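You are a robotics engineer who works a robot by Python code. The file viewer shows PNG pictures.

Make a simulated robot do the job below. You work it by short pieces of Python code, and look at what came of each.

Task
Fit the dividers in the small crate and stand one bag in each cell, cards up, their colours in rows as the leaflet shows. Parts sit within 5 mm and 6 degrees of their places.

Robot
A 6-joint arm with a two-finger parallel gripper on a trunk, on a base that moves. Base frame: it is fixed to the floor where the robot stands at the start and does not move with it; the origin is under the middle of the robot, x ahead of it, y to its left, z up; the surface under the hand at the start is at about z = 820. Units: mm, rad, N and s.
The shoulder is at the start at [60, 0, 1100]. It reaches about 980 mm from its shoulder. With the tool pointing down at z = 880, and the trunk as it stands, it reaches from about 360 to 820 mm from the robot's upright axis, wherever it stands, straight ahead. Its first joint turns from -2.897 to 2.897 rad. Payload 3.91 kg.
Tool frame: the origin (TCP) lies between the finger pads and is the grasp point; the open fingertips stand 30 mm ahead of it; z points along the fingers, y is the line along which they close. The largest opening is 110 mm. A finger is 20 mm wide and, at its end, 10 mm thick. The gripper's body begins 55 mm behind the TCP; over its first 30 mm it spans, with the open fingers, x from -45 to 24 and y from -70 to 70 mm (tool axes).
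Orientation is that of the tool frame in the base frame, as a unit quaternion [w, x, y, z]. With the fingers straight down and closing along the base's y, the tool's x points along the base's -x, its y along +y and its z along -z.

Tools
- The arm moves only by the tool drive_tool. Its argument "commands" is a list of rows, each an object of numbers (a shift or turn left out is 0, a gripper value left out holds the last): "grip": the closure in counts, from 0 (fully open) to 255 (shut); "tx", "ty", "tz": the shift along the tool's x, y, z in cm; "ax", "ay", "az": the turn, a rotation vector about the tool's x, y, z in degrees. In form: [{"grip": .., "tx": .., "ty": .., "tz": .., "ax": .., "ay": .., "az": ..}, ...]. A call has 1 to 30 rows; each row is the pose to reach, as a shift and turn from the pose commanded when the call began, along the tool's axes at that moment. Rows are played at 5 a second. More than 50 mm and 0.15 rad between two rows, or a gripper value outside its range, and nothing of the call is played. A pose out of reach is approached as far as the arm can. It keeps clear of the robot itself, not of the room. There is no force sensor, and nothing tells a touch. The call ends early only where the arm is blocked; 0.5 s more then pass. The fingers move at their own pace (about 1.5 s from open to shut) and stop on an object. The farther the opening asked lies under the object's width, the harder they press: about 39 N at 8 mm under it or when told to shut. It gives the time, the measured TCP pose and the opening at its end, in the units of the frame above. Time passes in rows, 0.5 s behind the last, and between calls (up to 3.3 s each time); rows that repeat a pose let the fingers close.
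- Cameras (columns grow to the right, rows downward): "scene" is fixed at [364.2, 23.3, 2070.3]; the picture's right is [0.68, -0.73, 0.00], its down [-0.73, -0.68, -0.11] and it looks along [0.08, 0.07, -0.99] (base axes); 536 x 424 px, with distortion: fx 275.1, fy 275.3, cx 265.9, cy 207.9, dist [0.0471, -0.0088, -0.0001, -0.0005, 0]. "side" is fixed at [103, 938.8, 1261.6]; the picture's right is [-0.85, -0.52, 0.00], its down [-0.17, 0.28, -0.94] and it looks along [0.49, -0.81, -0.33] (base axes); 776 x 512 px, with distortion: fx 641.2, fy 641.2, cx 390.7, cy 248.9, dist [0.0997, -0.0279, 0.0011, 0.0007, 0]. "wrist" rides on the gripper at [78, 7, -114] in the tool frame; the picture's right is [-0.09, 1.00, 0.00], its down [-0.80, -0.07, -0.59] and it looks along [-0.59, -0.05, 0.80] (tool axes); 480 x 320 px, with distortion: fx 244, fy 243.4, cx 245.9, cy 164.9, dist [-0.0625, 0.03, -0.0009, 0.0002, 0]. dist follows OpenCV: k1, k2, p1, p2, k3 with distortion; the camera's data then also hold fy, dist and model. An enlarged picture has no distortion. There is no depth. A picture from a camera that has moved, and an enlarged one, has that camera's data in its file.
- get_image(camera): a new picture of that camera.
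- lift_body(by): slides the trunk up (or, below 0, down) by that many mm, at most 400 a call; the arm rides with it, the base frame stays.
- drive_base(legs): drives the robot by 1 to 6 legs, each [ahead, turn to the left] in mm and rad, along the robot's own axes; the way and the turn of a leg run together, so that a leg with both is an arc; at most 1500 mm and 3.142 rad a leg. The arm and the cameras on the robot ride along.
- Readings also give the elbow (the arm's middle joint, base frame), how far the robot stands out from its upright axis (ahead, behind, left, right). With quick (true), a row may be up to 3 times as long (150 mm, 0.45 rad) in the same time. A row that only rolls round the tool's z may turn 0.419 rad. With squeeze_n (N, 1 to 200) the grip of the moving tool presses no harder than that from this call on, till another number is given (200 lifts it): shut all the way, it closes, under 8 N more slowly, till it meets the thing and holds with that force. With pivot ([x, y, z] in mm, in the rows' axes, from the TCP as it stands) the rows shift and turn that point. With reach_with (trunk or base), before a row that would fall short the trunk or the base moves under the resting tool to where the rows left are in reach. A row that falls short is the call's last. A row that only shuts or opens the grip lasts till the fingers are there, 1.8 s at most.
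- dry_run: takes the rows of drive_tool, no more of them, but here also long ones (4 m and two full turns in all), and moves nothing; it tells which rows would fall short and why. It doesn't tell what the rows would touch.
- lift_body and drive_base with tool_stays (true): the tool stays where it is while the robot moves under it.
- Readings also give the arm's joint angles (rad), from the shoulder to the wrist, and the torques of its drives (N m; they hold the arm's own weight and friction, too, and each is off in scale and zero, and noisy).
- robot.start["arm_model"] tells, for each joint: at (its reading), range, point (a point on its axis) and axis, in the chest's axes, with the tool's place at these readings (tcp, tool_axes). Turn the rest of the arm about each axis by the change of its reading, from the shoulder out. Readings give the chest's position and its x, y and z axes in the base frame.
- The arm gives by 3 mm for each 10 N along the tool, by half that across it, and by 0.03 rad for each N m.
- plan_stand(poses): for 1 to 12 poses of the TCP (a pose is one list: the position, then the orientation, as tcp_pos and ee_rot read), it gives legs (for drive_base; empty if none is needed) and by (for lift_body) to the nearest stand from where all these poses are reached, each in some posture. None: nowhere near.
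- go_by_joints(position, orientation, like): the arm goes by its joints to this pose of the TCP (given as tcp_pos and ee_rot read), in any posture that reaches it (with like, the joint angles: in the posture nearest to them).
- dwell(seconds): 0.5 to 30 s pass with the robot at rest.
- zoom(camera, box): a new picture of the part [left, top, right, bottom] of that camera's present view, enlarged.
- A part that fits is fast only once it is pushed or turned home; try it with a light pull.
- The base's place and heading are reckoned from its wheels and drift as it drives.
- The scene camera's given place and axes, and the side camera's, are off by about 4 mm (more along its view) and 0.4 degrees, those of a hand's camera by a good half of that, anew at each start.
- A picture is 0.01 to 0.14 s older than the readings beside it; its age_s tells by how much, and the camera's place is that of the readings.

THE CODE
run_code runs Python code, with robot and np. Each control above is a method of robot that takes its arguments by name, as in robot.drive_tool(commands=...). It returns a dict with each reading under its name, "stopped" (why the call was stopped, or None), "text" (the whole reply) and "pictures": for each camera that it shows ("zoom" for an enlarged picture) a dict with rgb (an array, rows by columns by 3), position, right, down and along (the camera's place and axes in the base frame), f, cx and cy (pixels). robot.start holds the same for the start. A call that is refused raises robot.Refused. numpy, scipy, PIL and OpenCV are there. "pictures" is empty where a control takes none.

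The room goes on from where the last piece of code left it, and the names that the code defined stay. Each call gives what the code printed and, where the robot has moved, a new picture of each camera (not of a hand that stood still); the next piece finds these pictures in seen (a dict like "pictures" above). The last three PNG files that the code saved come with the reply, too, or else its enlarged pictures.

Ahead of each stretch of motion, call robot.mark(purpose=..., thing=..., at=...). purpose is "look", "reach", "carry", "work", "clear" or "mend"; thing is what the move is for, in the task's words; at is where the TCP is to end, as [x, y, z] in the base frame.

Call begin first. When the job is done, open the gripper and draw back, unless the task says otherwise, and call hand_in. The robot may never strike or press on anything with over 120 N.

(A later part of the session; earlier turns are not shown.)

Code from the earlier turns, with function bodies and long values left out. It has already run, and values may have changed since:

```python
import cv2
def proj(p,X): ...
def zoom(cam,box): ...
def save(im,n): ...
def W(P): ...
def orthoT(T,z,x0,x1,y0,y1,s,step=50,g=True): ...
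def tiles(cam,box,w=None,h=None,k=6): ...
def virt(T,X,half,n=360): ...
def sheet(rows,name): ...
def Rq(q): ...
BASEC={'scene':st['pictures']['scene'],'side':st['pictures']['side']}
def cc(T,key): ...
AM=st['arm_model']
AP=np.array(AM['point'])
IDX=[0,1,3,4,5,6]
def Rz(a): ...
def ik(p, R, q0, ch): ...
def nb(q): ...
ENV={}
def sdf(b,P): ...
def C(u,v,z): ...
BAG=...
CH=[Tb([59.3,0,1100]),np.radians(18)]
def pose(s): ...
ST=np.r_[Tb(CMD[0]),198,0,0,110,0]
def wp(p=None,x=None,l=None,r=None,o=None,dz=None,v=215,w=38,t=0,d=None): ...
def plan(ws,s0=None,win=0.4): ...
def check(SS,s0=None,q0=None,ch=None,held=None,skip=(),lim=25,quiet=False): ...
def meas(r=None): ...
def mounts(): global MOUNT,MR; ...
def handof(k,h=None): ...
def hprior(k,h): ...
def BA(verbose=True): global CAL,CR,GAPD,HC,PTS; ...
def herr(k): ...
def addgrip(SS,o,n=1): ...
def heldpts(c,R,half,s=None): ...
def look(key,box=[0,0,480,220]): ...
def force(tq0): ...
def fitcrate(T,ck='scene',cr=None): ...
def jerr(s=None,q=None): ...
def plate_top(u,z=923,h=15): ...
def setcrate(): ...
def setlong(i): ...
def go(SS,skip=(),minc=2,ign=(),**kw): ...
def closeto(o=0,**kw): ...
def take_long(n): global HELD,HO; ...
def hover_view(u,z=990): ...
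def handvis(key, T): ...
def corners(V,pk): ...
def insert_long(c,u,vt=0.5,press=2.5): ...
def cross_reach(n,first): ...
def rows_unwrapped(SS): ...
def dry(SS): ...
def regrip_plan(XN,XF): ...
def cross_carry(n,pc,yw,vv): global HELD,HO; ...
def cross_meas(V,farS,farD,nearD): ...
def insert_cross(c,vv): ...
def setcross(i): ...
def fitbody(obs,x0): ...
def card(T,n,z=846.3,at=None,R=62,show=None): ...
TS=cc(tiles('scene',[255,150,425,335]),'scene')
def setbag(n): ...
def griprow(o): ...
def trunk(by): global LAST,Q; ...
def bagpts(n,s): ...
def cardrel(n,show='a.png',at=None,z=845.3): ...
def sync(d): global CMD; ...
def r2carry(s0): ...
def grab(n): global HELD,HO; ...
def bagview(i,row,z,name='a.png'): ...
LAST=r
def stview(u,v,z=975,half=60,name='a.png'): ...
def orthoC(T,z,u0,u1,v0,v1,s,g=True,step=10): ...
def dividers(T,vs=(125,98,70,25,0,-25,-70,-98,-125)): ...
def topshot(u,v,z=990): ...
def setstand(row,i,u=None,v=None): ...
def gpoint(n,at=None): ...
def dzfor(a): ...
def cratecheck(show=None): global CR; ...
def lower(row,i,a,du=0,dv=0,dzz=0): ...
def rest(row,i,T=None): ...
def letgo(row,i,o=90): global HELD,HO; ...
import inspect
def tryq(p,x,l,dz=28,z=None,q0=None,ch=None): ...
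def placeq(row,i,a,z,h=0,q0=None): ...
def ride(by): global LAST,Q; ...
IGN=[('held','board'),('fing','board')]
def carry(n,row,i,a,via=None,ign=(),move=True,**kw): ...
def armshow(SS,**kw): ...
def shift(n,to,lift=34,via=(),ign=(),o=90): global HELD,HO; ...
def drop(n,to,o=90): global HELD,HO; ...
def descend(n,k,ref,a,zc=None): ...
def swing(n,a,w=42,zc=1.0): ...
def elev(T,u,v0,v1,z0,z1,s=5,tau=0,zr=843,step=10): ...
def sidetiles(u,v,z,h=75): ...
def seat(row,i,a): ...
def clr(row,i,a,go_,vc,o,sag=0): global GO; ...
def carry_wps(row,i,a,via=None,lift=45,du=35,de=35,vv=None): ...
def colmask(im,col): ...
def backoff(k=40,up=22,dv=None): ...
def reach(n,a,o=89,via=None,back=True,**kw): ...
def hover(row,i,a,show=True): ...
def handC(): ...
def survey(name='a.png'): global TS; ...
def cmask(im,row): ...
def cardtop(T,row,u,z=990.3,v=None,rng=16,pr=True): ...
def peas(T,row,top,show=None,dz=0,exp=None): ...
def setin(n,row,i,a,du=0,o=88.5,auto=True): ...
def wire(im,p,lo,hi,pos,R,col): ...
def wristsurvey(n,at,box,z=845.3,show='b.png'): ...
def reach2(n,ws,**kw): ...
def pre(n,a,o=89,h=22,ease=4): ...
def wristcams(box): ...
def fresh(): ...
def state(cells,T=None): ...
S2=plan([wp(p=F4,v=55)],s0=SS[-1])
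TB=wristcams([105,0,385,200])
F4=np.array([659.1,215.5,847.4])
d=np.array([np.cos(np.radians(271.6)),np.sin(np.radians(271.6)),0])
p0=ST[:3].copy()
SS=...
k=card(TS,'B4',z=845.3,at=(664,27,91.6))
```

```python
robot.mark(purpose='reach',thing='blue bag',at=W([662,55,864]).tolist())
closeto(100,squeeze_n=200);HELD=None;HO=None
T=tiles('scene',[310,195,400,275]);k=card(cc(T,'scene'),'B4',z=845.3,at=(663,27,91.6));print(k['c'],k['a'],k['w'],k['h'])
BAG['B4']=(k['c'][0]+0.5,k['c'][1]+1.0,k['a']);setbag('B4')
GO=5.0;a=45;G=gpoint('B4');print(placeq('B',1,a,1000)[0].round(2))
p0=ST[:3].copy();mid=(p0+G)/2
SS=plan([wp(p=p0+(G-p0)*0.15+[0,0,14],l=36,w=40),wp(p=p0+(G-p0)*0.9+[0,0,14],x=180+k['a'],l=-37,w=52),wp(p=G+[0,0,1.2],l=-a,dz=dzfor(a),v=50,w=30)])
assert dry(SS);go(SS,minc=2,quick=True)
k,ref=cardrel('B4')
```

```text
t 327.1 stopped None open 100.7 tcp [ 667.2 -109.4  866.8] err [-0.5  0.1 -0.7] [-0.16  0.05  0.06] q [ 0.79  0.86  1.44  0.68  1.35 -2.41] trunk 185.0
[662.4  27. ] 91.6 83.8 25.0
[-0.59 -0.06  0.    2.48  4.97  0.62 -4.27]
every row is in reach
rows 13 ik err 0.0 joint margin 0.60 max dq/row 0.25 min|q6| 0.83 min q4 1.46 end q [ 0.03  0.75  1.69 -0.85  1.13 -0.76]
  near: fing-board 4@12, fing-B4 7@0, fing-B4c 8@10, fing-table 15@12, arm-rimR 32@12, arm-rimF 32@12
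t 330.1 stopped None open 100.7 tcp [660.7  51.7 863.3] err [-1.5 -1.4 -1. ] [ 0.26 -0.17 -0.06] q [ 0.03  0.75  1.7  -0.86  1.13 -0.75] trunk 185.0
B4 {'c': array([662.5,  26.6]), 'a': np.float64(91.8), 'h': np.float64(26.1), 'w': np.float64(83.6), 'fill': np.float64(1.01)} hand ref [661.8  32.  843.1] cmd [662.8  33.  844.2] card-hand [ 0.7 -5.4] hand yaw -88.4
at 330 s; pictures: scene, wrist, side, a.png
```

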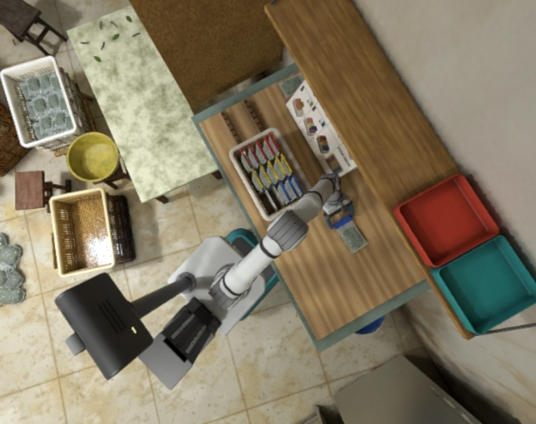

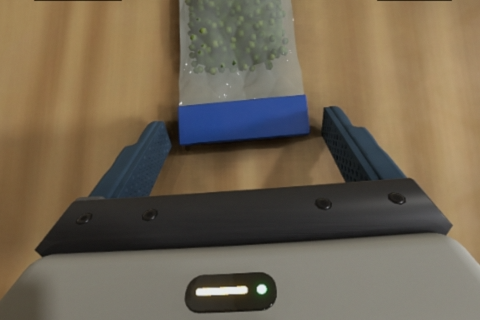

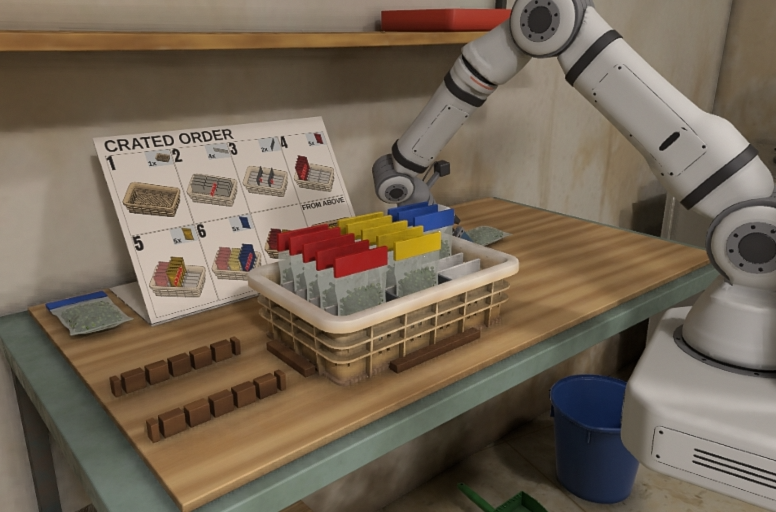

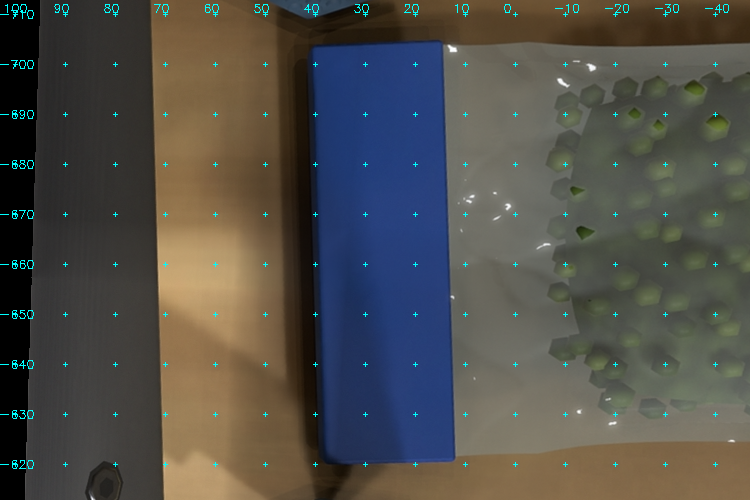

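```python
grab('B4')
DV=0.0
via=[wp(p=[560,20,950],x=220,l=-18,v=235,w=41)]
kw=dict(lift=32,de=32,vv=-240,du=55)
SS=plan(carry_wps('B',1,45,via,**kw));qs,b,e=check(SS[2:],s0=SS[1]);print(qs[:,1].min())
assert min(v[0] for v in b.values())>6
carry('B4','B',1,45,via,**kw)
du=hover('B',1,45)
z=handC()[2]+12.3-GO;kk=cardtop(topshot(-32,-98,z),'B',-32,z=z,rng=12)
```

```text
t 331.3 stopped None open 82.9 tcp [662.   52.2 861.6] err [-0.2 -0.9 -2.7] [-0.02 -0.05  0.14] q [ 0.03  0.75  1.69 -0.86  1.13 -0.76] trunk 185.0
rows 20 ik err 0.0 joint margin 0.22 max dq/row 0.36 min|q6| 0.73 min q4 1.67 end q [-0.59 -0.23  2.34 -0.96  0.73  1.57]
  near: held-SY1 10@19, held-X0 13@19, held-rimR 14@18, held-SY0 18@19, held-D1 19@19, held-D0 19@19, held-SB2 23@19, arm-shelf 26@7
-0.2716042097651199
every row is in reach
rows 22 ik err 0.0 joint margin 0.22 max dq/row 0.36 min|q6| 0.73 min q4 1.67 end q [-0.59 -0.23  2.34 -0.96  0.73  1.57]
  near: held-board 3@0, fing-board 7@0, held-SY1 10@21, held-X0 13@21, held-table 14@0, held-rimR 14@20, held-SY0 18@21, fing-table 18@0, held-D1 19@21, held-D0 19@21, held-SB2 23@21, arm-shelf 26@9, arm-rimR 34@0, arm-rimF 34@0
t 336.2 stopped None open 82.9 tcp [ 433.   258.2 1092.7] err [ 0.5 -1.8 -2.4] [-0.14  0.05 -0.16] q [-0.59 -0.23  2.34 -0.97  0.74  1.58] trunk 185.0
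want u -32.5 hand [ -31.7  -99.7 1072.5]
B card top u -34.6 v -109.3 yaw -0.2 seen 71
at 336 s; pictures: scene, wrist, side, a.png
```

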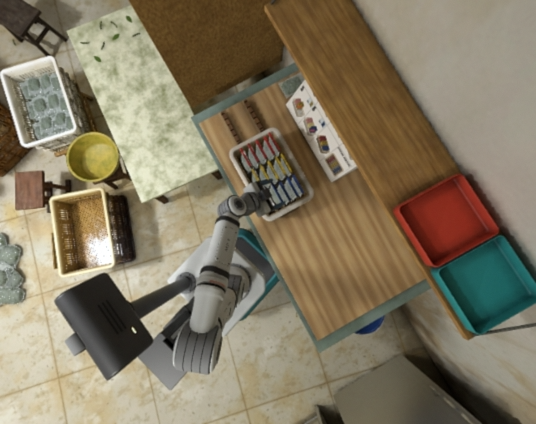

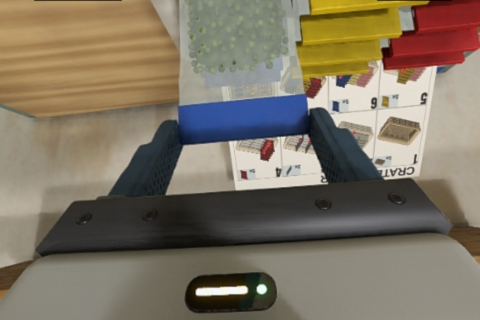

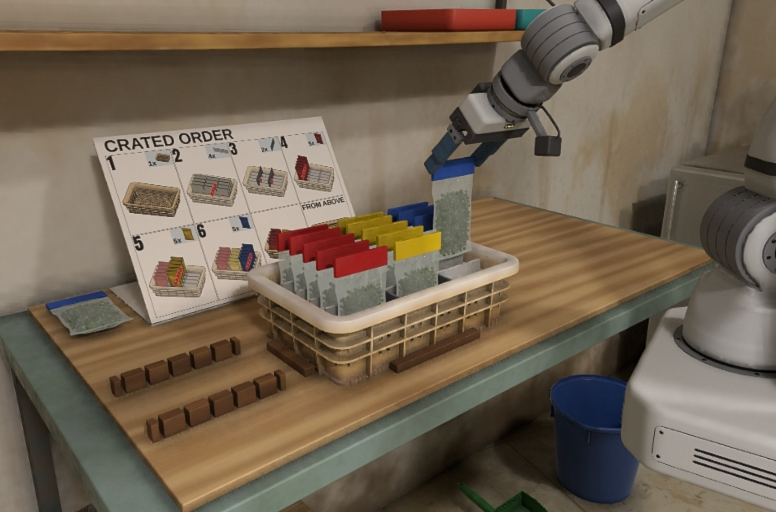

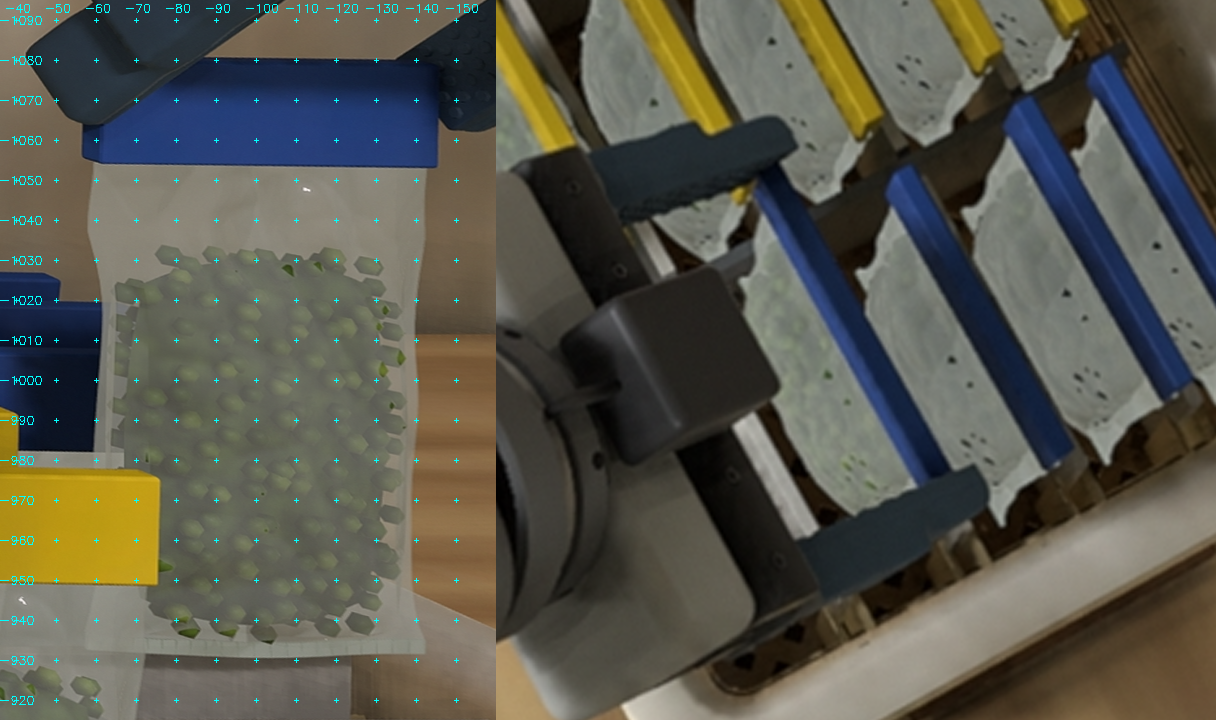

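```python
DV=0.0
setin('B4','B',1,45,du=1.5)
state((('Y',1),('Y',0),('B',2)))
```

```text
rows 9 ik err 0.0 joint margin 0.08 max dq/row 0.09 min|q6| 0.60 min q4 2.35 end q [-0.58 -0.06  2.49 -1.34  0.6   2.03]
  near: held-D1 -2@7, held-X0 2@1, fing-SY1 4@6, held-D0 5@2, held-SY1 10@1, held-board 10@8, fing-SY0 10@8, held-wallR 11@8, held-rimR 13@7, held-SY0 18@0, held-SB2 18@8, held-table 21@8, held-SY2 22@8, fing-SB2 23@8, fing-SY2 23@8
t 338.2 stopped None open 82.9 tcp [ 434.8  257.3 1003.4] err [-1.6 -2.1  0.6] [-0.   -0.14 -0.11] q [-0.58 -0.07  2.49 -1.34  0.6   2.03] trunk 185.0
force [7.1 1.  7.1] want top u -29.8
B card top u -30.8 v -110.7 yaw 0.3 seen 71
[ -29.8 -100.5  983.3] {'peas': [[np.float64(-32.1), np.float64(-99.4), np.float64(-37.787257709129165), np.float64(-27.5)]], 'lean': np.float64(1.4), 'mid_u': np.float64(-32.6), 'foot_u': np.float64(-34.5), 'roll': np.float64(-1.3), 'mid_v': np.float64(-98.9)}
t 338.9 stopped None open 88.9 tcp [ 434.6  258.4 1000.5] err [-1.7 -1.1 -2.3] [-0.01 -0.4  -0.01] q [-0.58 -0.06  2.49 -1.35  0.6   2.05] trunk 185.0
B 1 top +5.6 -3.3 yaw 0.5 seen 82 | lean 1.6 mid +3.6 -1.8 foot +1.5 pea [np.float64(-29.7)]
hand [-29.9 -99.4 980.5]
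Y 1 top +6.7 -1.3 yaw 0.3 seen 83 | lean 2.3 mid +3.8 +0.2 foot +0.8 pea [np.float64(-32.0)]
Y 0 top +5.7 -1.0 yaw -0.2 seen 73 | lean 1.6 mid +3.7 +0.5 foot +1.6 pea [np.float64(-25.4)]
B 2 top +6.2 -2.2 yaw 0.3 seen 84 | lean 2.1 mid +3.5 -0.7 foot +0.7 pea [np.float64(-35.7)]
at 339 s; pictures: scene, wrist, side, a.png
```

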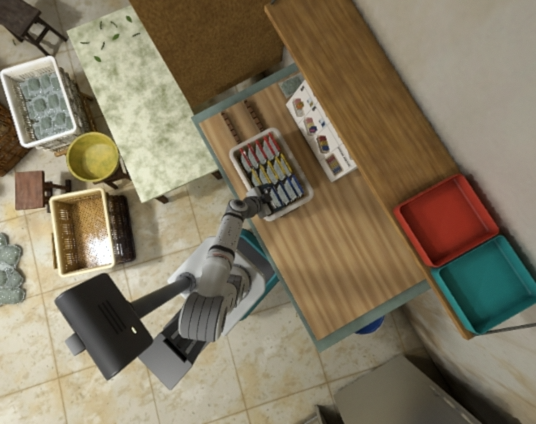

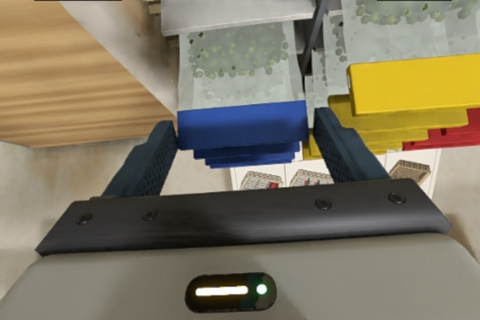

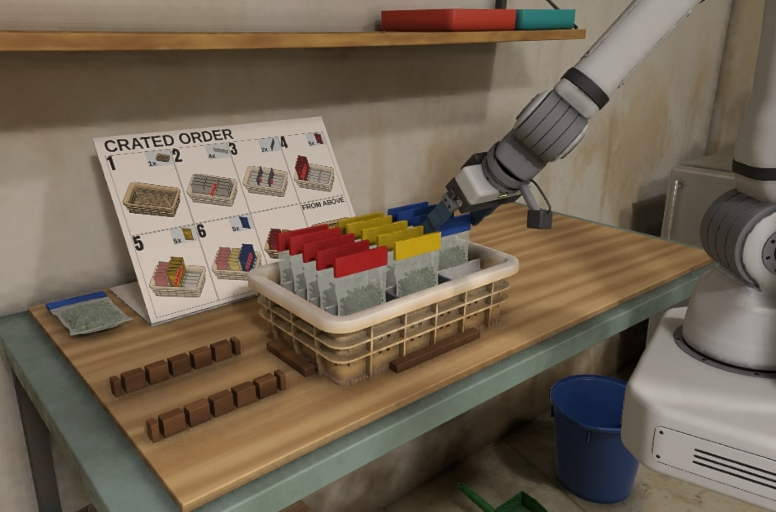

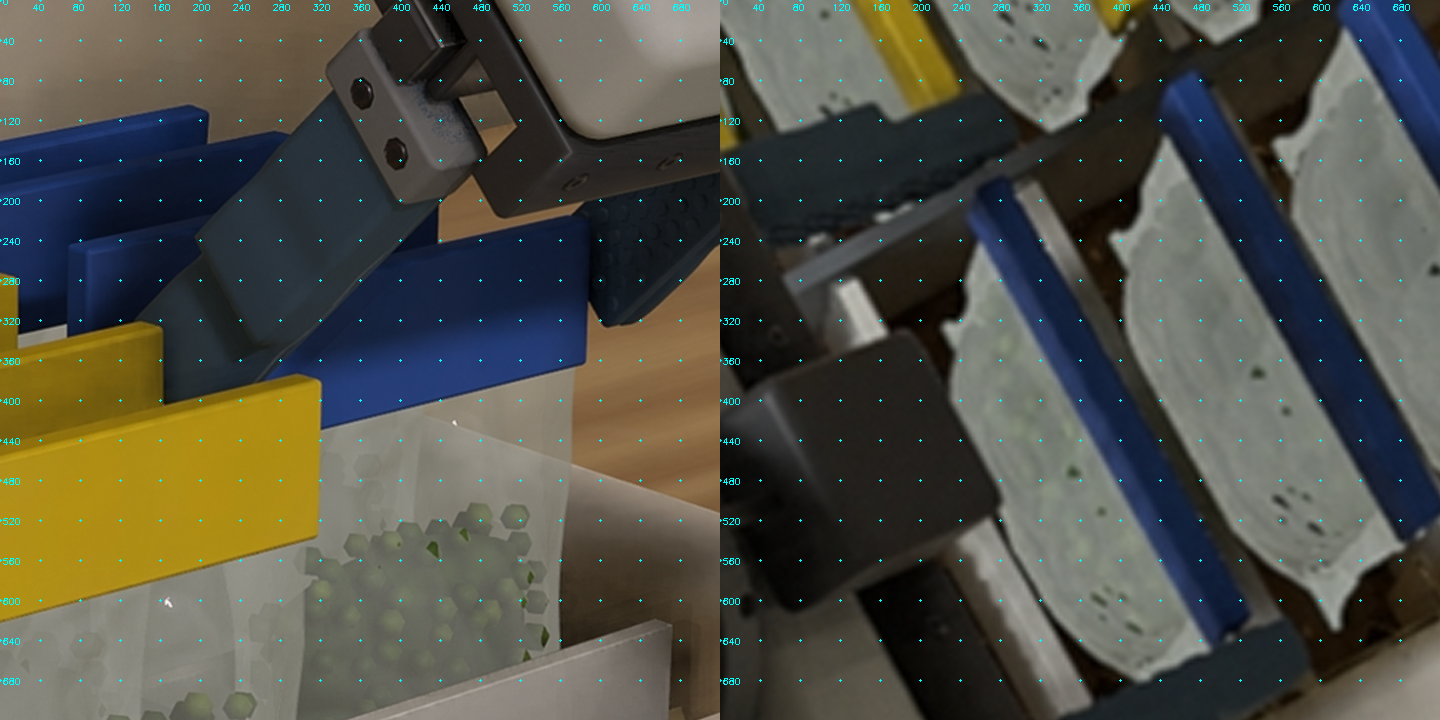

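```python
setstand('B',1,-30.4,-100.3)
Tc_=cc(tiles('scene',[235,55,325,135]),'scene');save(orthoT(Tc_,846.4,620,880,560,790,3.5,10),'a.png')
Ta=cc(tiles('scene',[20,100,340,400]),'scene')
a_=orthoT(Ta,820,-420,420,-330,760,0.75,100);b_=orthoT(Ta,0,-420,420,-330,760,0.75,100)
save(np.hstack([np.asarray(a_),np.asarray(b_)]),'b.png')
print(LAST['text']);print(AP,AM['tcp'])
X=W([800,688,846]);ps=proj(cc([BASEC['side']],'side')[0],X)[0]
sheet([[virt(cc(tiles('side',[max(ps[0]-85,0),ps[1]-75,ps[0]+110,ps[1]+60]),'side'),X,130,760)]],'c.png')
```

```text
time: 338.9
tcp_pos: [493.2, 111.4, 1000.5]
ee_rot: [0.381, 0.154, 0.91, -0.053]
opening: 88.9
joint angles: [-0.581, -0.061, 0.0, 2.492, -1.353, 0.599, 2.054]
joint torques: [0.07, -8.31, -0.65, -6.83, -0.32, 0.31, 0.03]
elbow: [129.7, 8.0, 1401.5]
joints allow a turn about the tool's z of: [0.873, -5.061]
trunk travel left (down, up): [-425.0, 185.0]
robot x, y, heading: [58.6, -0.4, -0.001]
stands out: [479.0, 260.0, 263.0, 263.0]
chest position: [59.1, 0.1, 998.4]
chest axes: [[1.0, -0.0003, 0.0002], [0.0003, 1.0, 0.0], [-0.0002, 0.0, 1.0]]
[[  59.9    0.  -159.8]
 [  59.9    0.     0.2]
 [  60.1    0.   120.2]
 [  98.     5.1  400.1]
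 [ 216.9   21.3  367.7]
 [ 426.4   49.8  231.3]
 [ 426.4   49.8  161.3]] [426.4, 49.8, 26.3]
at 339 s; pictures: a.png, b.png, c.png
```

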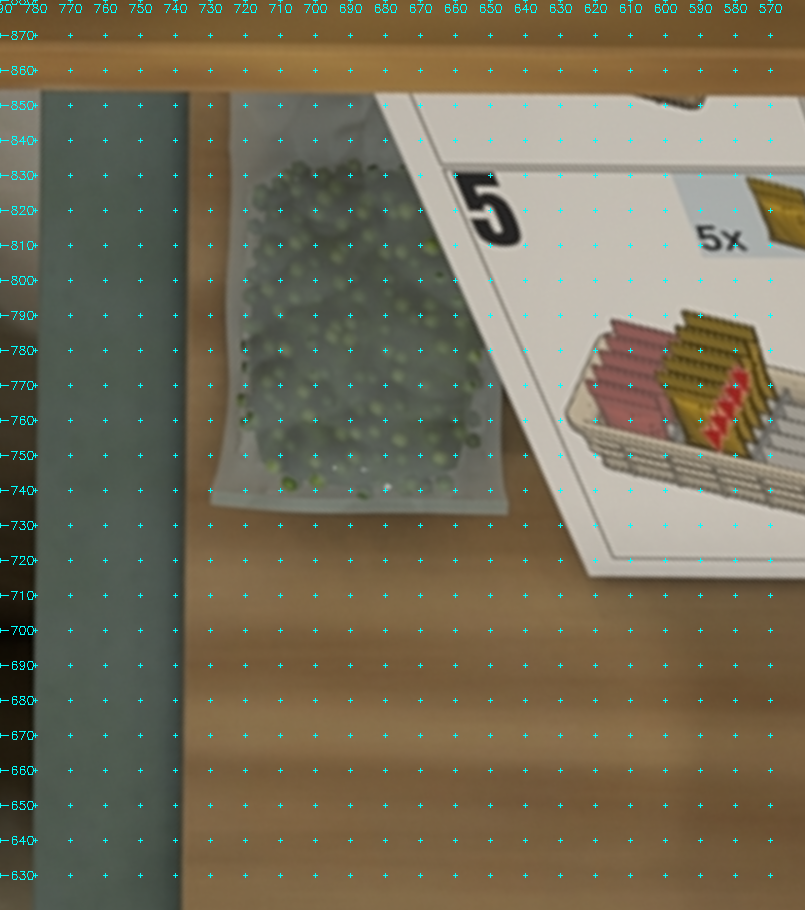

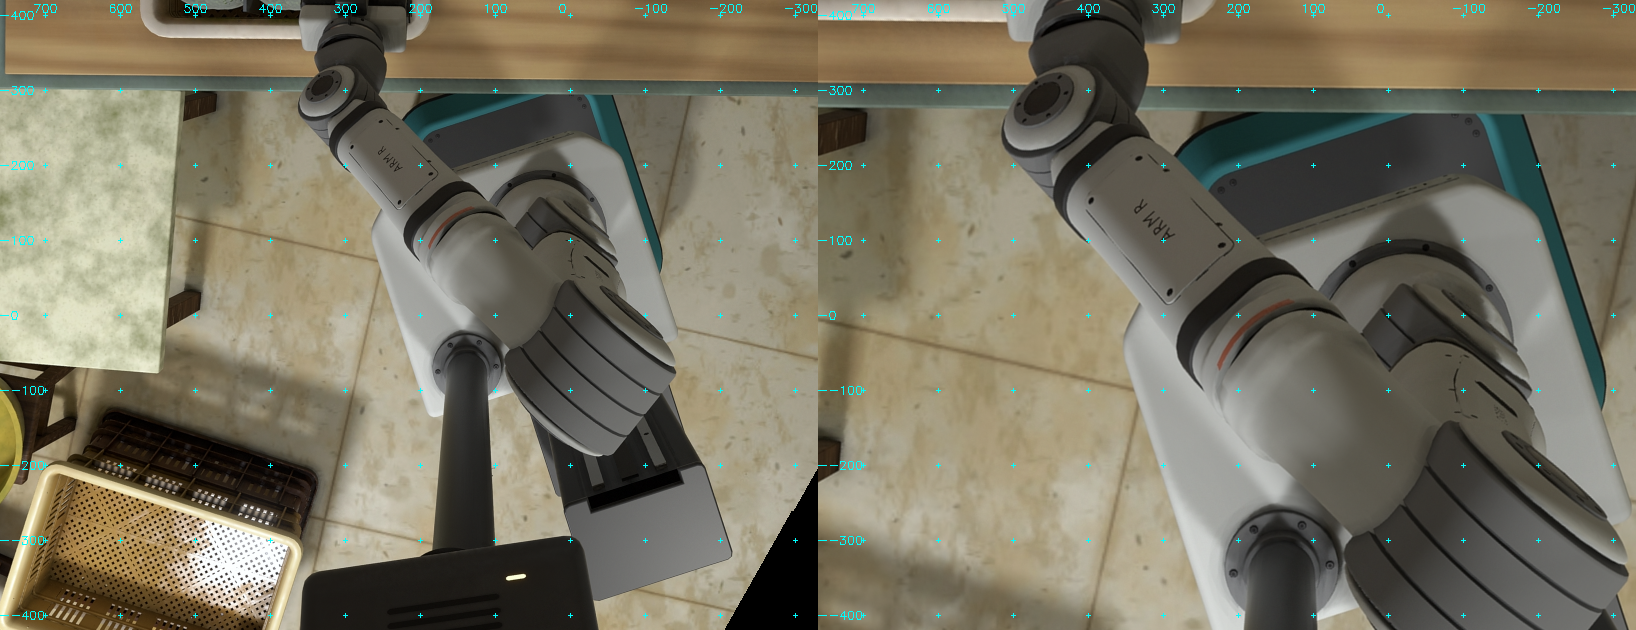

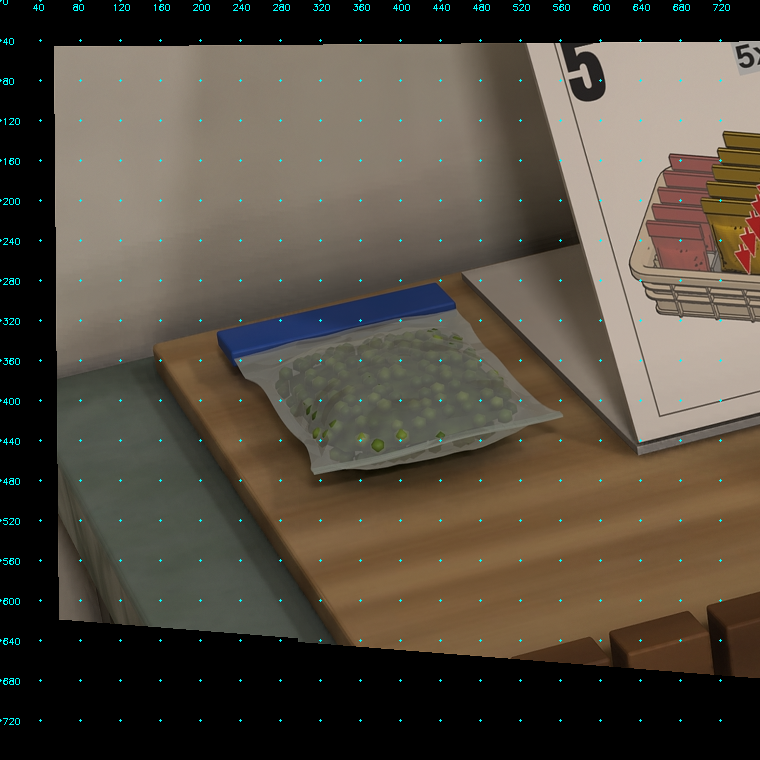

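```python
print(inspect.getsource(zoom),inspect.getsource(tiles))
BAG['B5']=(869.3,684.6,-1.3);setbag('B5')
def legs_path(legs,ax=None,h=None,n=8):
    ax=np.array(CH[0][:2] if ax is None else ax,float);h=CH[1] if h is None else h;out=[]
    for d,t in legs:
        for i in range(n):
            ax=ax+d/n*np.array([np.cos(h+t/n/2),np.sin(h+t/n/2)]);h+=t/n;out.append([np.array([*ax,CH[0][2]]),h])
    return out
legs=[[-70,1.15],[270,0.38]];path=legs_path(legs);CHN=path[-1];print(CHN[0],np.degrees(CHN[1]))
BV=-0.5;P=np.array([540,620,1012.])
SS=plan([backoff(),wp(p=C(-25,110,1040),l=42,r=0,v=260),wp(p=P,x=178.7,l=40,o=92,dz=dzfor(45),v=220)]);qs,b,e=check(SS);dry(SS)
q=qs[-1];pp,RR=pose(SS[-1])
for ch in path:
    q,e=ik(pp,RR,q,ch);_,b,_=check(SS[-1:],s0=SS[-1],q0=q,ch=ch,quiet=True);print(ch[0][:2].round(0),round(np.degrees(ch[1])),q[IDX].round(2),round(e,1),{k_:round(v[0]) for k_,v in b.items()})
F5=np.array([752.5,687.2,847.4]);sP=SS[-1]
S2=plan([wp(p=F5+[-45,0,44],l=45,v=200),wp(p=F5+[-14,0,24],v=90),wp(p=F5,v=55)],s0=sP);q2,_,_=check(S2,s0=sP,q0=q,ch=CHN)
GO=5;ug,zg,l,ut=seat('B',0,42)
for h in (0,114): print(tryq(C(ug,-98,zg+h),179.3,l,dzfor(42),q0=np.array([1.8,0,0,2.4,0,.5,0]),ch=CHN))
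```

```text
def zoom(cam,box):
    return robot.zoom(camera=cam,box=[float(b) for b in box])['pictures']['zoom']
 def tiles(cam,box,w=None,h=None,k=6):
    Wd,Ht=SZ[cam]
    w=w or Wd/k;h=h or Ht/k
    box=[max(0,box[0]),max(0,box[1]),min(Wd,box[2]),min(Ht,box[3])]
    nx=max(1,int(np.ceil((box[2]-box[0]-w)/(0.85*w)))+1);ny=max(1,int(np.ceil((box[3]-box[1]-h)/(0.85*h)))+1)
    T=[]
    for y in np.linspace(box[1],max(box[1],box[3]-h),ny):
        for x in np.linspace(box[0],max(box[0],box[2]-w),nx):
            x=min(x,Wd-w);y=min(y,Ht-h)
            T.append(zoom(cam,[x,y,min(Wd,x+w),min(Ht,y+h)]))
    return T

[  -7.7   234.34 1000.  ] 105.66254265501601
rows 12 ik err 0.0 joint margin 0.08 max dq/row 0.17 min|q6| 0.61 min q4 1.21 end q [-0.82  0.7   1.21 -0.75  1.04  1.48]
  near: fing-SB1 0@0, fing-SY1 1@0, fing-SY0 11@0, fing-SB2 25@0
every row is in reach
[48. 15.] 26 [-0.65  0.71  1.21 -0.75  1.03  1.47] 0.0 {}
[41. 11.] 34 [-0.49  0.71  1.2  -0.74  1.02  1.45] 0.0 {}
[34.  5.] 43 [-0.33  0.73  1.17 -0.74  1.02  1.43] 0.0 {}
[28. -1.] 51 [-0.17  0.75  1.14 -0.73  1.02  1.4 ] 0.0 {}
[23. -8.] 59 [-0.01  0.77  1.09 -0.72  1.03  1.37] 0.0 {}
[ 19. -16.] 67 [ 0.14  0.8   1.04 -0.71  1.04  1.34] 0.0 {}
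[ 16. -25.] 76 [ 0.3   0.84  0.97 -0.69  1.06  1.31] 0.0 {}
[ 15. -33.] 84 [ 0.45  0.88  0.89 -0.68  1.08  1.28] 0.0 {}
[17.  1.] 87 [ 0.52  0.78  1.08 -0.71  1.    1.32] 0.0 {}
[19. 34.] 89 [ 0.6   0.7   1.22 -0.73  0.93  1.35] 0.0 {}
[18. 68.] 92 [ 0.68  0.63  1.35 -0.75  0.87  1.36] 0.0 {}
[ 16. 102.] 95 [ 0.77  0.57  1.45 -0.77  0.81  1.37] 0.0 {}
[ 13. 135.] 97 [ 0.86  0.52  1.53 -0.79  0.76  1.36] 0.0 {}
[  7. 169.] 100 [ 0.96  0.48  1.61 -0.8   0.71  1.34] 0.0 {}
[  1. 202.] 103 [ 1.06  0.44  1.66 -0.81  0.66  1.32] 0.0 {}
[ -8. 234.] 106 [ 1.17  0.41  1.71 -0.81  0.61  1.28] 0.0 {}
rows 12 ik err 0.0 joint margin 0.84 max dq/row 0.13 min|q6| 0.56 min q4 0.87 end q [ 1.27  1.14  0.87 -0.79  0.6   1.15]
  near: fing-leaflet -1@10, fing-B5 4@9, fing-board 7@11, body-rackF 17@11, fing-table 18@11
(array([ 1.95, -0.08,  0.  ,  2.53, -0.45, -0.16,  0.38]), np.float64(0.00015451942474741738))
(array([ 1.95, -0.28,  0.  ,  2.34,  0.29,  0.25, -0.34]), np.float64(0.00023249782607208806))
at 339 s; pictures: scene, wrist, side
```

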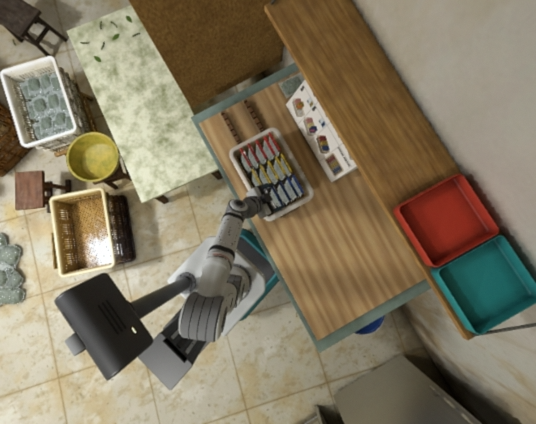

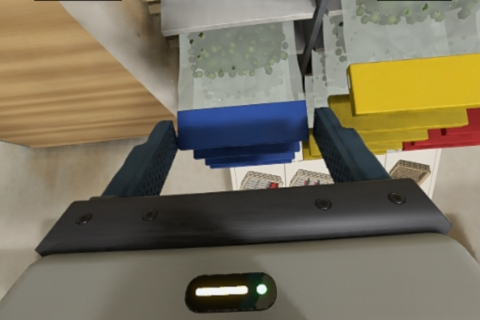

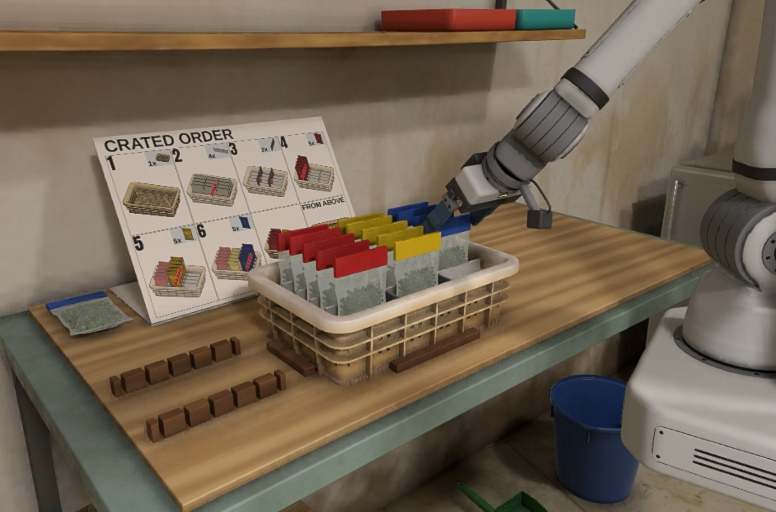

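```python
ENV['leafbase']=(np.array([810,414,834.]),np.array([95,213,2.5]),np.eye(3))
def evalstand(ax,h,z,a=45):
    ch=[np.array([*ax,z],float),np.radians(h)];S=ch[0][:2]+60*np.array([np.cos(ch[1]),np.sin(ch[1])]);out=[]
    ug,zg,l,ut=seat('B',0,a);j1=ch[1]-np.arctan2(260-S[1],262-S[0]);q=np.array([j1,-.3,0,2.2,0,.6,0]);qq=[]
    for hh in (114,76,38,0):
        q,e=tryq(C(ug,-98,zg+hh),179.3,l,dzfor(a),q0=q,ch=ch);qq.append(q)
    qq=np.array(qq);s=np.array([*F5,178.7,45,0,90,dzfor(45)]);p,R=pose(s);q,e=ik(p,R,np.array([ch[1]-.7,1,0,1,-.7,.7,1]),ch)
    _,b,_=check([s],s0=s,q0=q,ch=ch,quiet=True);am=min([(round(v[0]),k_[1]) for k_,v in b.items() if k_[0]=='arm']+[(99,'')])
    return 'S %s place j1 %.2f j2 %.2f..%.2f j4 %.2f j5 %.2f..%.2f j6 %.2f..%.2f | pick e %.0f j4 %.2f j6 %.2f arm %s'%(S.round(0),qq[0,0],qq[0,1],qq[-1,1],qq[-1,3],qq[0,4],qq[-1,4],qq[0,5],qq[-1,5],e,q[3],q[5],am)
for ax,h in (((-8,234),106),((20,200),106),((30,150),106),((50,120),106),((50,120),120),((60,90),90)):
    for z in (850,900,950):
        print(ax,h,z,evalstand(ax,h,z))
```

```text
(-8, 234) 106 850 S [-25. 292.] place j1 1.95 j2 -0.32..-0.29 j4 2.23 j5 0.10..0.15 j6 0.75..0.43 | pick e 0 j4 0.71 j6 0.82 arm (99, '')
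(-8, 234) 106 900 S [-25. 292.] place j1 1.95 j2 -0.32..-0.25 j4 2.33 j5 0.11..0.23 j6 0.61..0.28 | pick e 0 j4 0.79 j6 0.73 arm (99, '')
(-8, 234) 106 950 S [-25. 292.] place j1 1.95 j2 -0.30..-0.18 j4 2.42 j5 0.14..0.52 j6 0.47..0.13 | pick e 0 j4 0.84 j6 0.66 arm (99, '')
(20, 200) 106 850 S [  3. 258.] place j1 1.83 j2 -0.40..-0.37 j4 2.29 j5 -0.03..-0.05 j6 0.76..0.45 | pick e 0 j4 0.74 j6 0.84 arm (35, 'SR0')
(20, 200) 106 900 S [  3. 258.] place j1 1.83 j2 -0.40..-0.33 j4 2.39 j5 -0.04..-0.08 j6 0.63..0.29 | pick e 0 j4 0.82 j6 0.75 arm (99, '')
(20, 200) 106 950 S [  3. 258.] place j1 1.83 j2 -0.38..-0.26 j4 2.49 j5 -0.05..-0.18 j6 0.49..0.13 | pick e 0 j4 0.87 j6 0.68 arm (99, '')
(30, 150) 106 850 S [ 13. 208.] place j1 1.62 j2 -0.41..-0.39 j4 2.29 j5 -0.23..-0.36 j6 0.80..0.49 | pick e 0 j4 0.44 j6 1.00 arm (2, 'SR0')
(30, 150) 106 900 S [ 13. 208.] place j1 1.63 j2 -0.41..-0.34 j4 2.40 j5 -0.27..-0.50 j6 0.67..0.35 | pick e 0 j4 0.59 j6 0.88 arm (25, 'SR0')
(30, 150) 106 950 S [ 13. 208.] place j1 1.63 j2 -0.39..-0.27 j4 2.50 j5 -0.33..-0.88 j6 0.53..0.22 | pick e 0 j4 0.66 j6 0.80 arm (99, '')
(50, 120) 106 850 S [ 33. 178.] place j1 1.48 j2 -0.44..-0.41 j4 2.31 j5 -0.36..-0.52 j6 0.85..0.56 | pick e 0 j4 0.31 j6 1.08 arm (-16, 'rimN')
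(50, 120) 106 900 S [ 33. 178.] place j1 1.48 j2 -0.44..-0.37 j4 2.42 j5 -0.41..-0.68 j6 0.72..0.43 | pick e 0 j4 0.52 j6 0.94 arm (13, 'SR0')
(50, 120) 106 950 S [ 33. 178.] place j1 1.48 j2 -0.42..-0.30 j4 2.52 j5 -0.49..-1.01 j6 0.60..0.31 | pick e 0 j4 0.60 j6 0.86 arm (35, 'SR0')
(50, 120) 120 850 S [ 20. 172.] place j1 1.72 j2 -0.40..-0.37 j4 2.28 j5 -0.36..-0.53 j6 0.83..0.55 | pick e 13 j4 0.40 j6 1.03 arm (-15, 'SR0')
(50, 120) 120 900 S [ 20. 172.] place j1 1.72 j2 -0.40..-0.33 j4 2.39 j5 -0.42..-0.70 j6 0.71..0.42 | pick e 4 j4 0.00 j6 1.15 arm (-20, 'rimN')
(50, 120) 120 950 S [ 20. 172.] place j1 1.72 j2 -0.38..-0.25 j4 2.49 j5 -0.50..-1.04 j6 0.58..0.31 | pick e 0 j4 0.34 j6 0.96 arm (9, 'SR0')
(60, 90) 90 850 S [ 60. 150.] place j1 1.04 j2 -0.47..-0.45 j4 2.33 j5 -0.47..-0.64 j6 0.92..0.65 | pick e 0 j4 0.29 j6 1.12 arm (-30, 'rimN')
(60, 90) 90 900 S [ 60. 150.] place j1 1.04 j2 -0.47..-0.40 j4 2.45 j5 -0.53..-0.79 j6 0.80..0.53 | pick e 0 j4 0.51 j6 0.97 arm (7, 'SR0')
(60, 90) 90 950 S [ 60. 150.] place j1 1.04 j2 -0.46..-0.33 j4 2.55 j5 -0.61..-1.06 j6 0.69..0.43 | pick e 0 j4 0.60 j6 0.89 arm (31, 'SR0')
at 339 s; pictures: none, as the robot has not moved
```

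```python
BAG['B5']=(869.4,684.0,-1.5);setbag('B5')
BV=-0.6;P=np.array([535,640,1012.])
SS=plan([backoff(),wp(p=C(-25,110,1042),l=42,r=0,v=250),wp(p=P,x=178.5,l=40,o=89,dz=dzfor(45),v=220)]);assert dry(SS)
qs,b,e=check(SS[2:],s0=SS[1]);assert min([v[0] for v in b.values()]+[99])>8
q=qs[-1];pp,RR=pose(SS[-1]);q4=[]
for ch in path: q,e=ik(pp,RR,q,ch);q4.append(q[3])
print('min elbow on the way',min(q4))
robot.mark(purpose='reach',thing='blue bag',at=W(pose(np.array([*F5,178.5,45,0,89,dzfor(45)]))[0]).tolist())
go(SS,minc=-1.5)
state((('B',1),('Y',1),('Y',0),('R',0),('R',1)))
```

```text
every row is in reach
rows 11 ik err 0.0 joint margin 0.13 max dq/row 0.24 min|q6| 0.70 min q4 1.12 end q [-0.84  0.75  1.12 -0.74  1.09  1.47]
  near: fing-SY0 22@0, fing-SB1 25@0
min elbow on the way 0.7734442112898672
rows 13 ik err 0.0 joint margin 0.08 max dq/row 0.18 min|q6| 0.61 min q4 1.12 end q [-0.84  0.75  1.12 -0.74  1.09  1.47]
  near: fing-SB1 0@0, fing-SY1 1@0, fing-SY0 11@0, fing-SB2 24@0, fing-SY2 25@0
t 342.0 stopped None open 88.9 tcp [ 515.6  637.3 1030.8] err [-1.2 -3.2 -3. ] [ 0.01  0.11 -0.1 ] q [-0.84  0.74  1.14 -0.74  1.08  1.48] trunk 185.0
B 1 top +5.7 -2.7 yaw 0.4 seen 84 | lean 1.7 mid +3.5 -1.2 foot +1.3 pea [np.float64(-23.5)]
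Y 1 top +6.7 -1.4 yaw 0.6 seen 84 | lean 2.4 mid +3.6 +0.1 foot +0.5 pea [np.float64(-32.1)]
Y 0 top +5.8 -1.0 yaw 0.4 seen 85 | lean 1.7 mid +3.6 +0.5 foot +1.4 pea [np.float64(-25.9)]
R 0 top +6.0 -1.9 yaw -0.1 seen 84 | lean 1.9 mid +3.6 -0.4 foot +1.2 pea [np.float64(-25.7)]
R 1 top +6.2 +0.3 yaw 0.2 seen 84 | lean 2.1 mid +3.5 +1.8 foot +0.7 pea [np.float64(-35.1)]
at 342 s; pictures: scene, wrist, side, 1605_zoom.png, 1606_zoom.png, 1607_zoom.png
```

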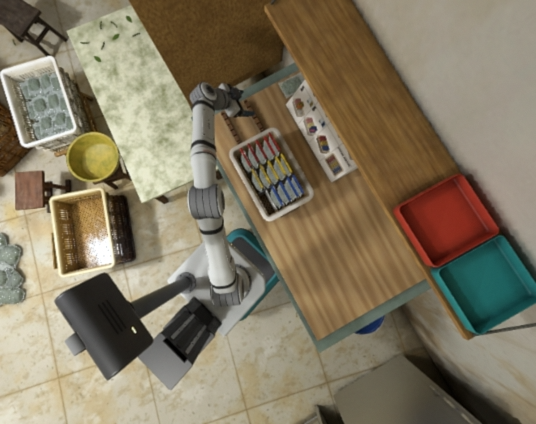

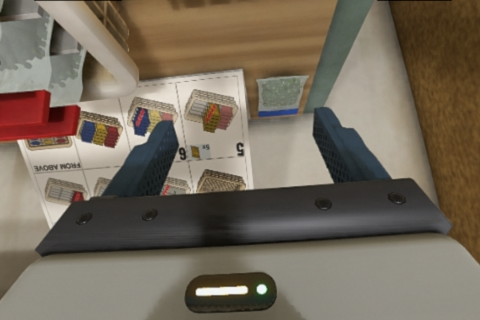

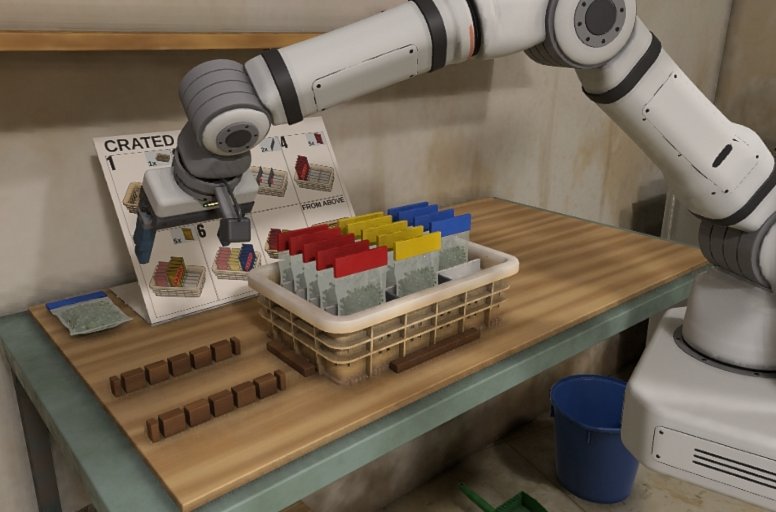

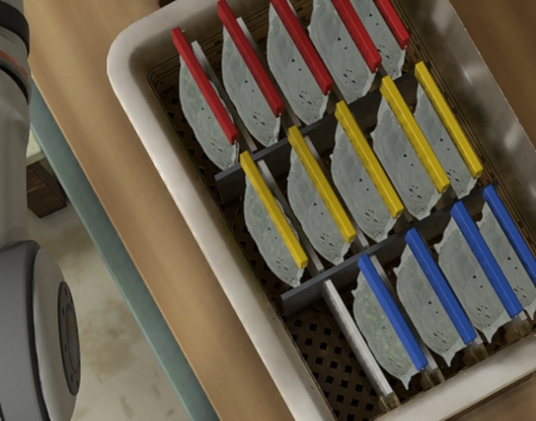

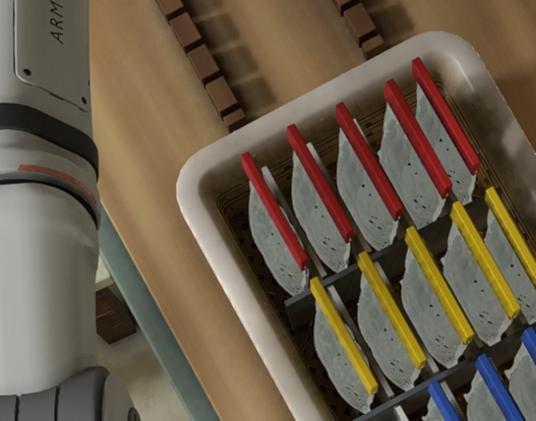

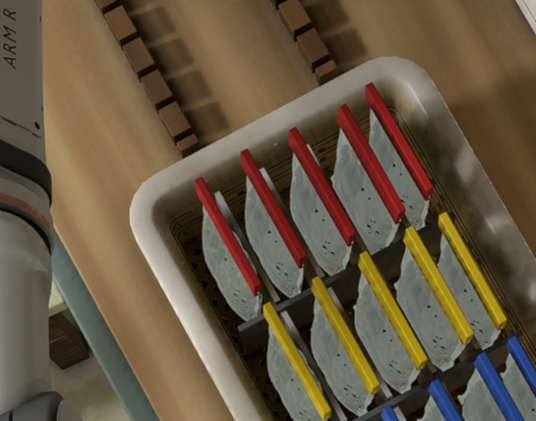

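```python
WB=wristcams([0,0,480,230]);HB=(np.array(LAST['tcp_pos']),Rq(LAST['ee_rot']));WBc=nb(WB[0])
SB=cc(tiles('scene',[150,60,300,360]),'scene');SIDEB=sidetiles(50,285,1050,h=100)
a_=orthoT(SB,0,-450,450,-300,800,0.8,100);b_=orthoT(SB,840,-450,450,-300,800,0.8,100)
def foot(im,ax,h,s=0.8,hw=263,hl=255,col=(255,0,0)):
    c=np.array([[hl,hw],[hl,-hw],[-260,-hw],[-260,hw]])@Rz(h)[:2,:2].T+ax
    cv2.polylines(im,[np.c_[(800-c[:,1])*s,(450-c[:,0])*s].round().astype(np.int32)],True,col,1)
a_=np.ascontiguousarray(a_)
for ch in [CH]+path[1::2]: foot(a_,ch[0][:2],ch[1])
save(np.hstack([a_,np.asarray(b_)]),'a.png')
save(orthoT(WB,846.4,690,900,590,770,4,10),'b.png')
```

```text
at 342 s; pictures: a.png, b.png
```

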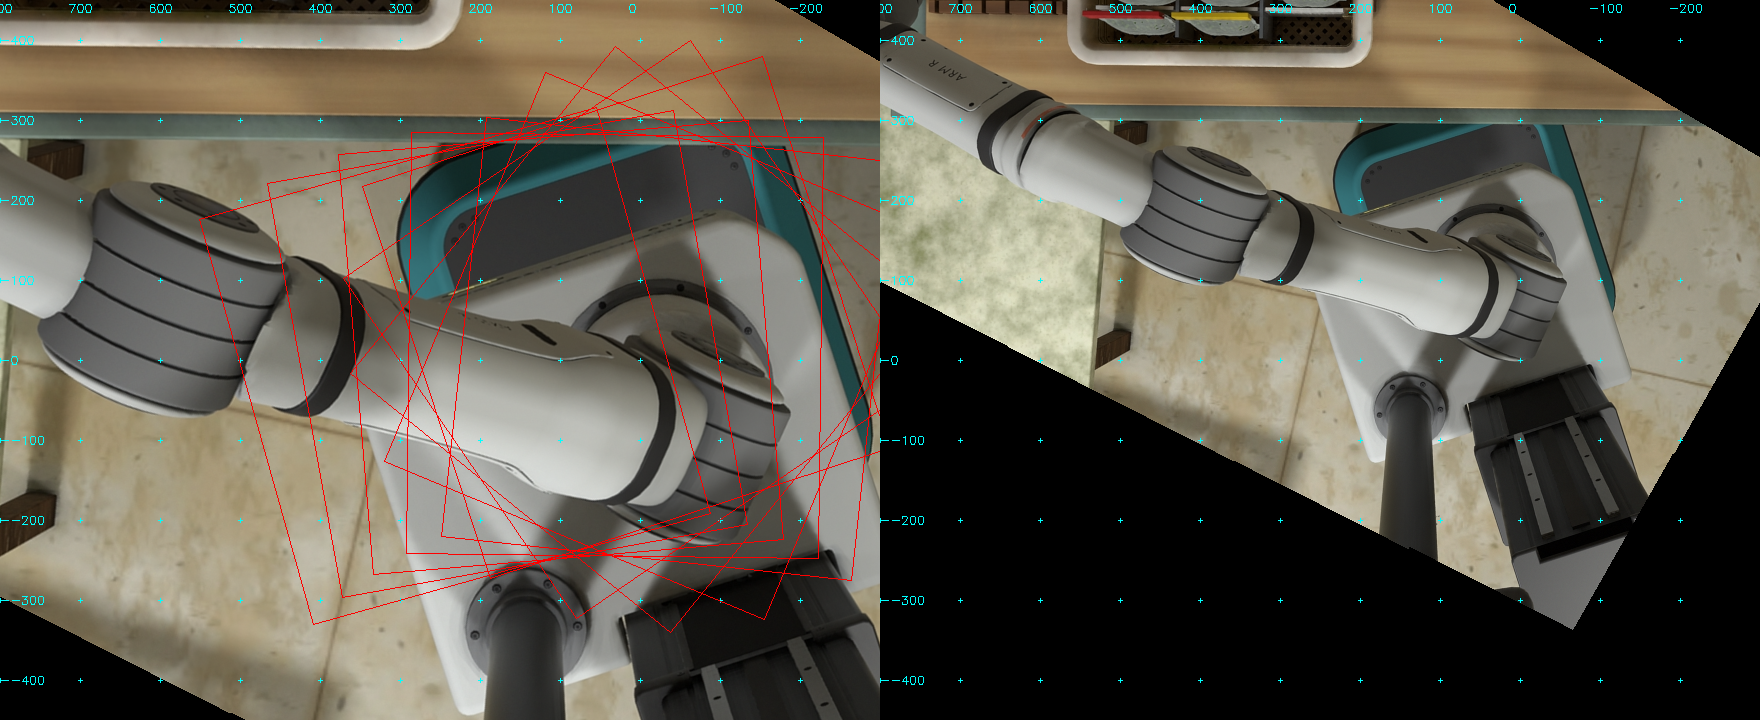

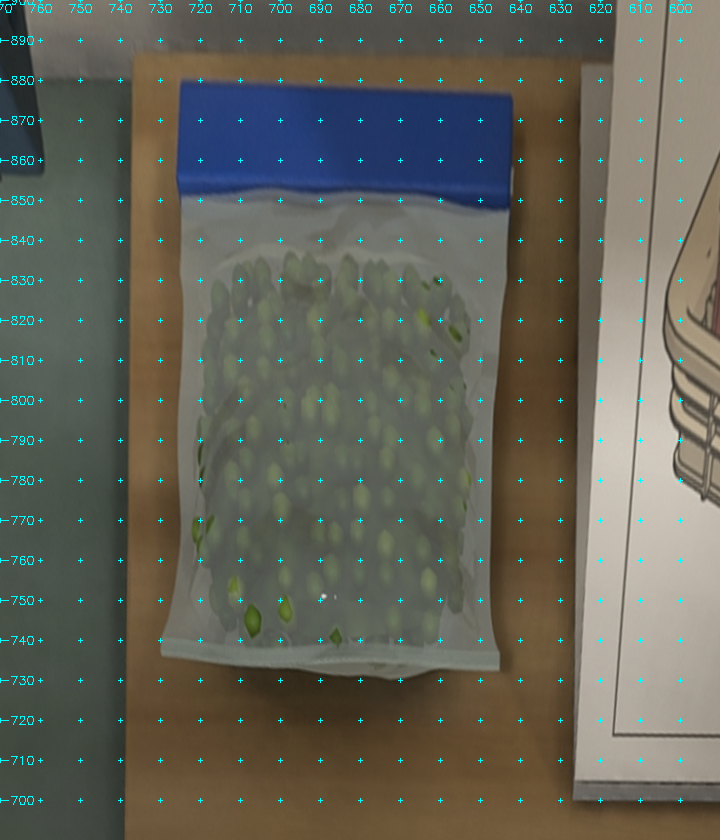

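```python
robot.mark(purpose='reach',thing='blue bag',at=W(pose(ST)[0]).tolist())
r=robot.drive_base(legs=[[-70,1.15],[270,0.38]],tool_stays=True);print(r['text']);RD=r
```

```text
time: 358.1
tcp_pos: [681.3, 458.0, 1032.0]
ee_rot: [0.337, 0.152, 0.927, -0.054]
opening: 88.9
joint angles: [1.096, 0.307, 0.0, 1.873, -0.885, 0.623, 1.433]
joint torques: [0.54, -17.72, -0.55, -8.0, -0.35, -0.16, 0.06]
elbow: [262.9, 353.0, 1371.4]
trunk travel left (down, up): [-425.0, 185.0]
robot x, y, heading: [125.1, 223.4, 1.554]
stands out: [337.0, 260.0, 263.0, 595.0]
chest position: [121.5, 224.7, 999.9]
chest axes: [[0.0181, 0.9998, 0.0], [-0.9998, 0.0181, 0.0001], [0.0001, 0.0, 1.0]]
at 358 s; pictures: scene, wrist, side
```

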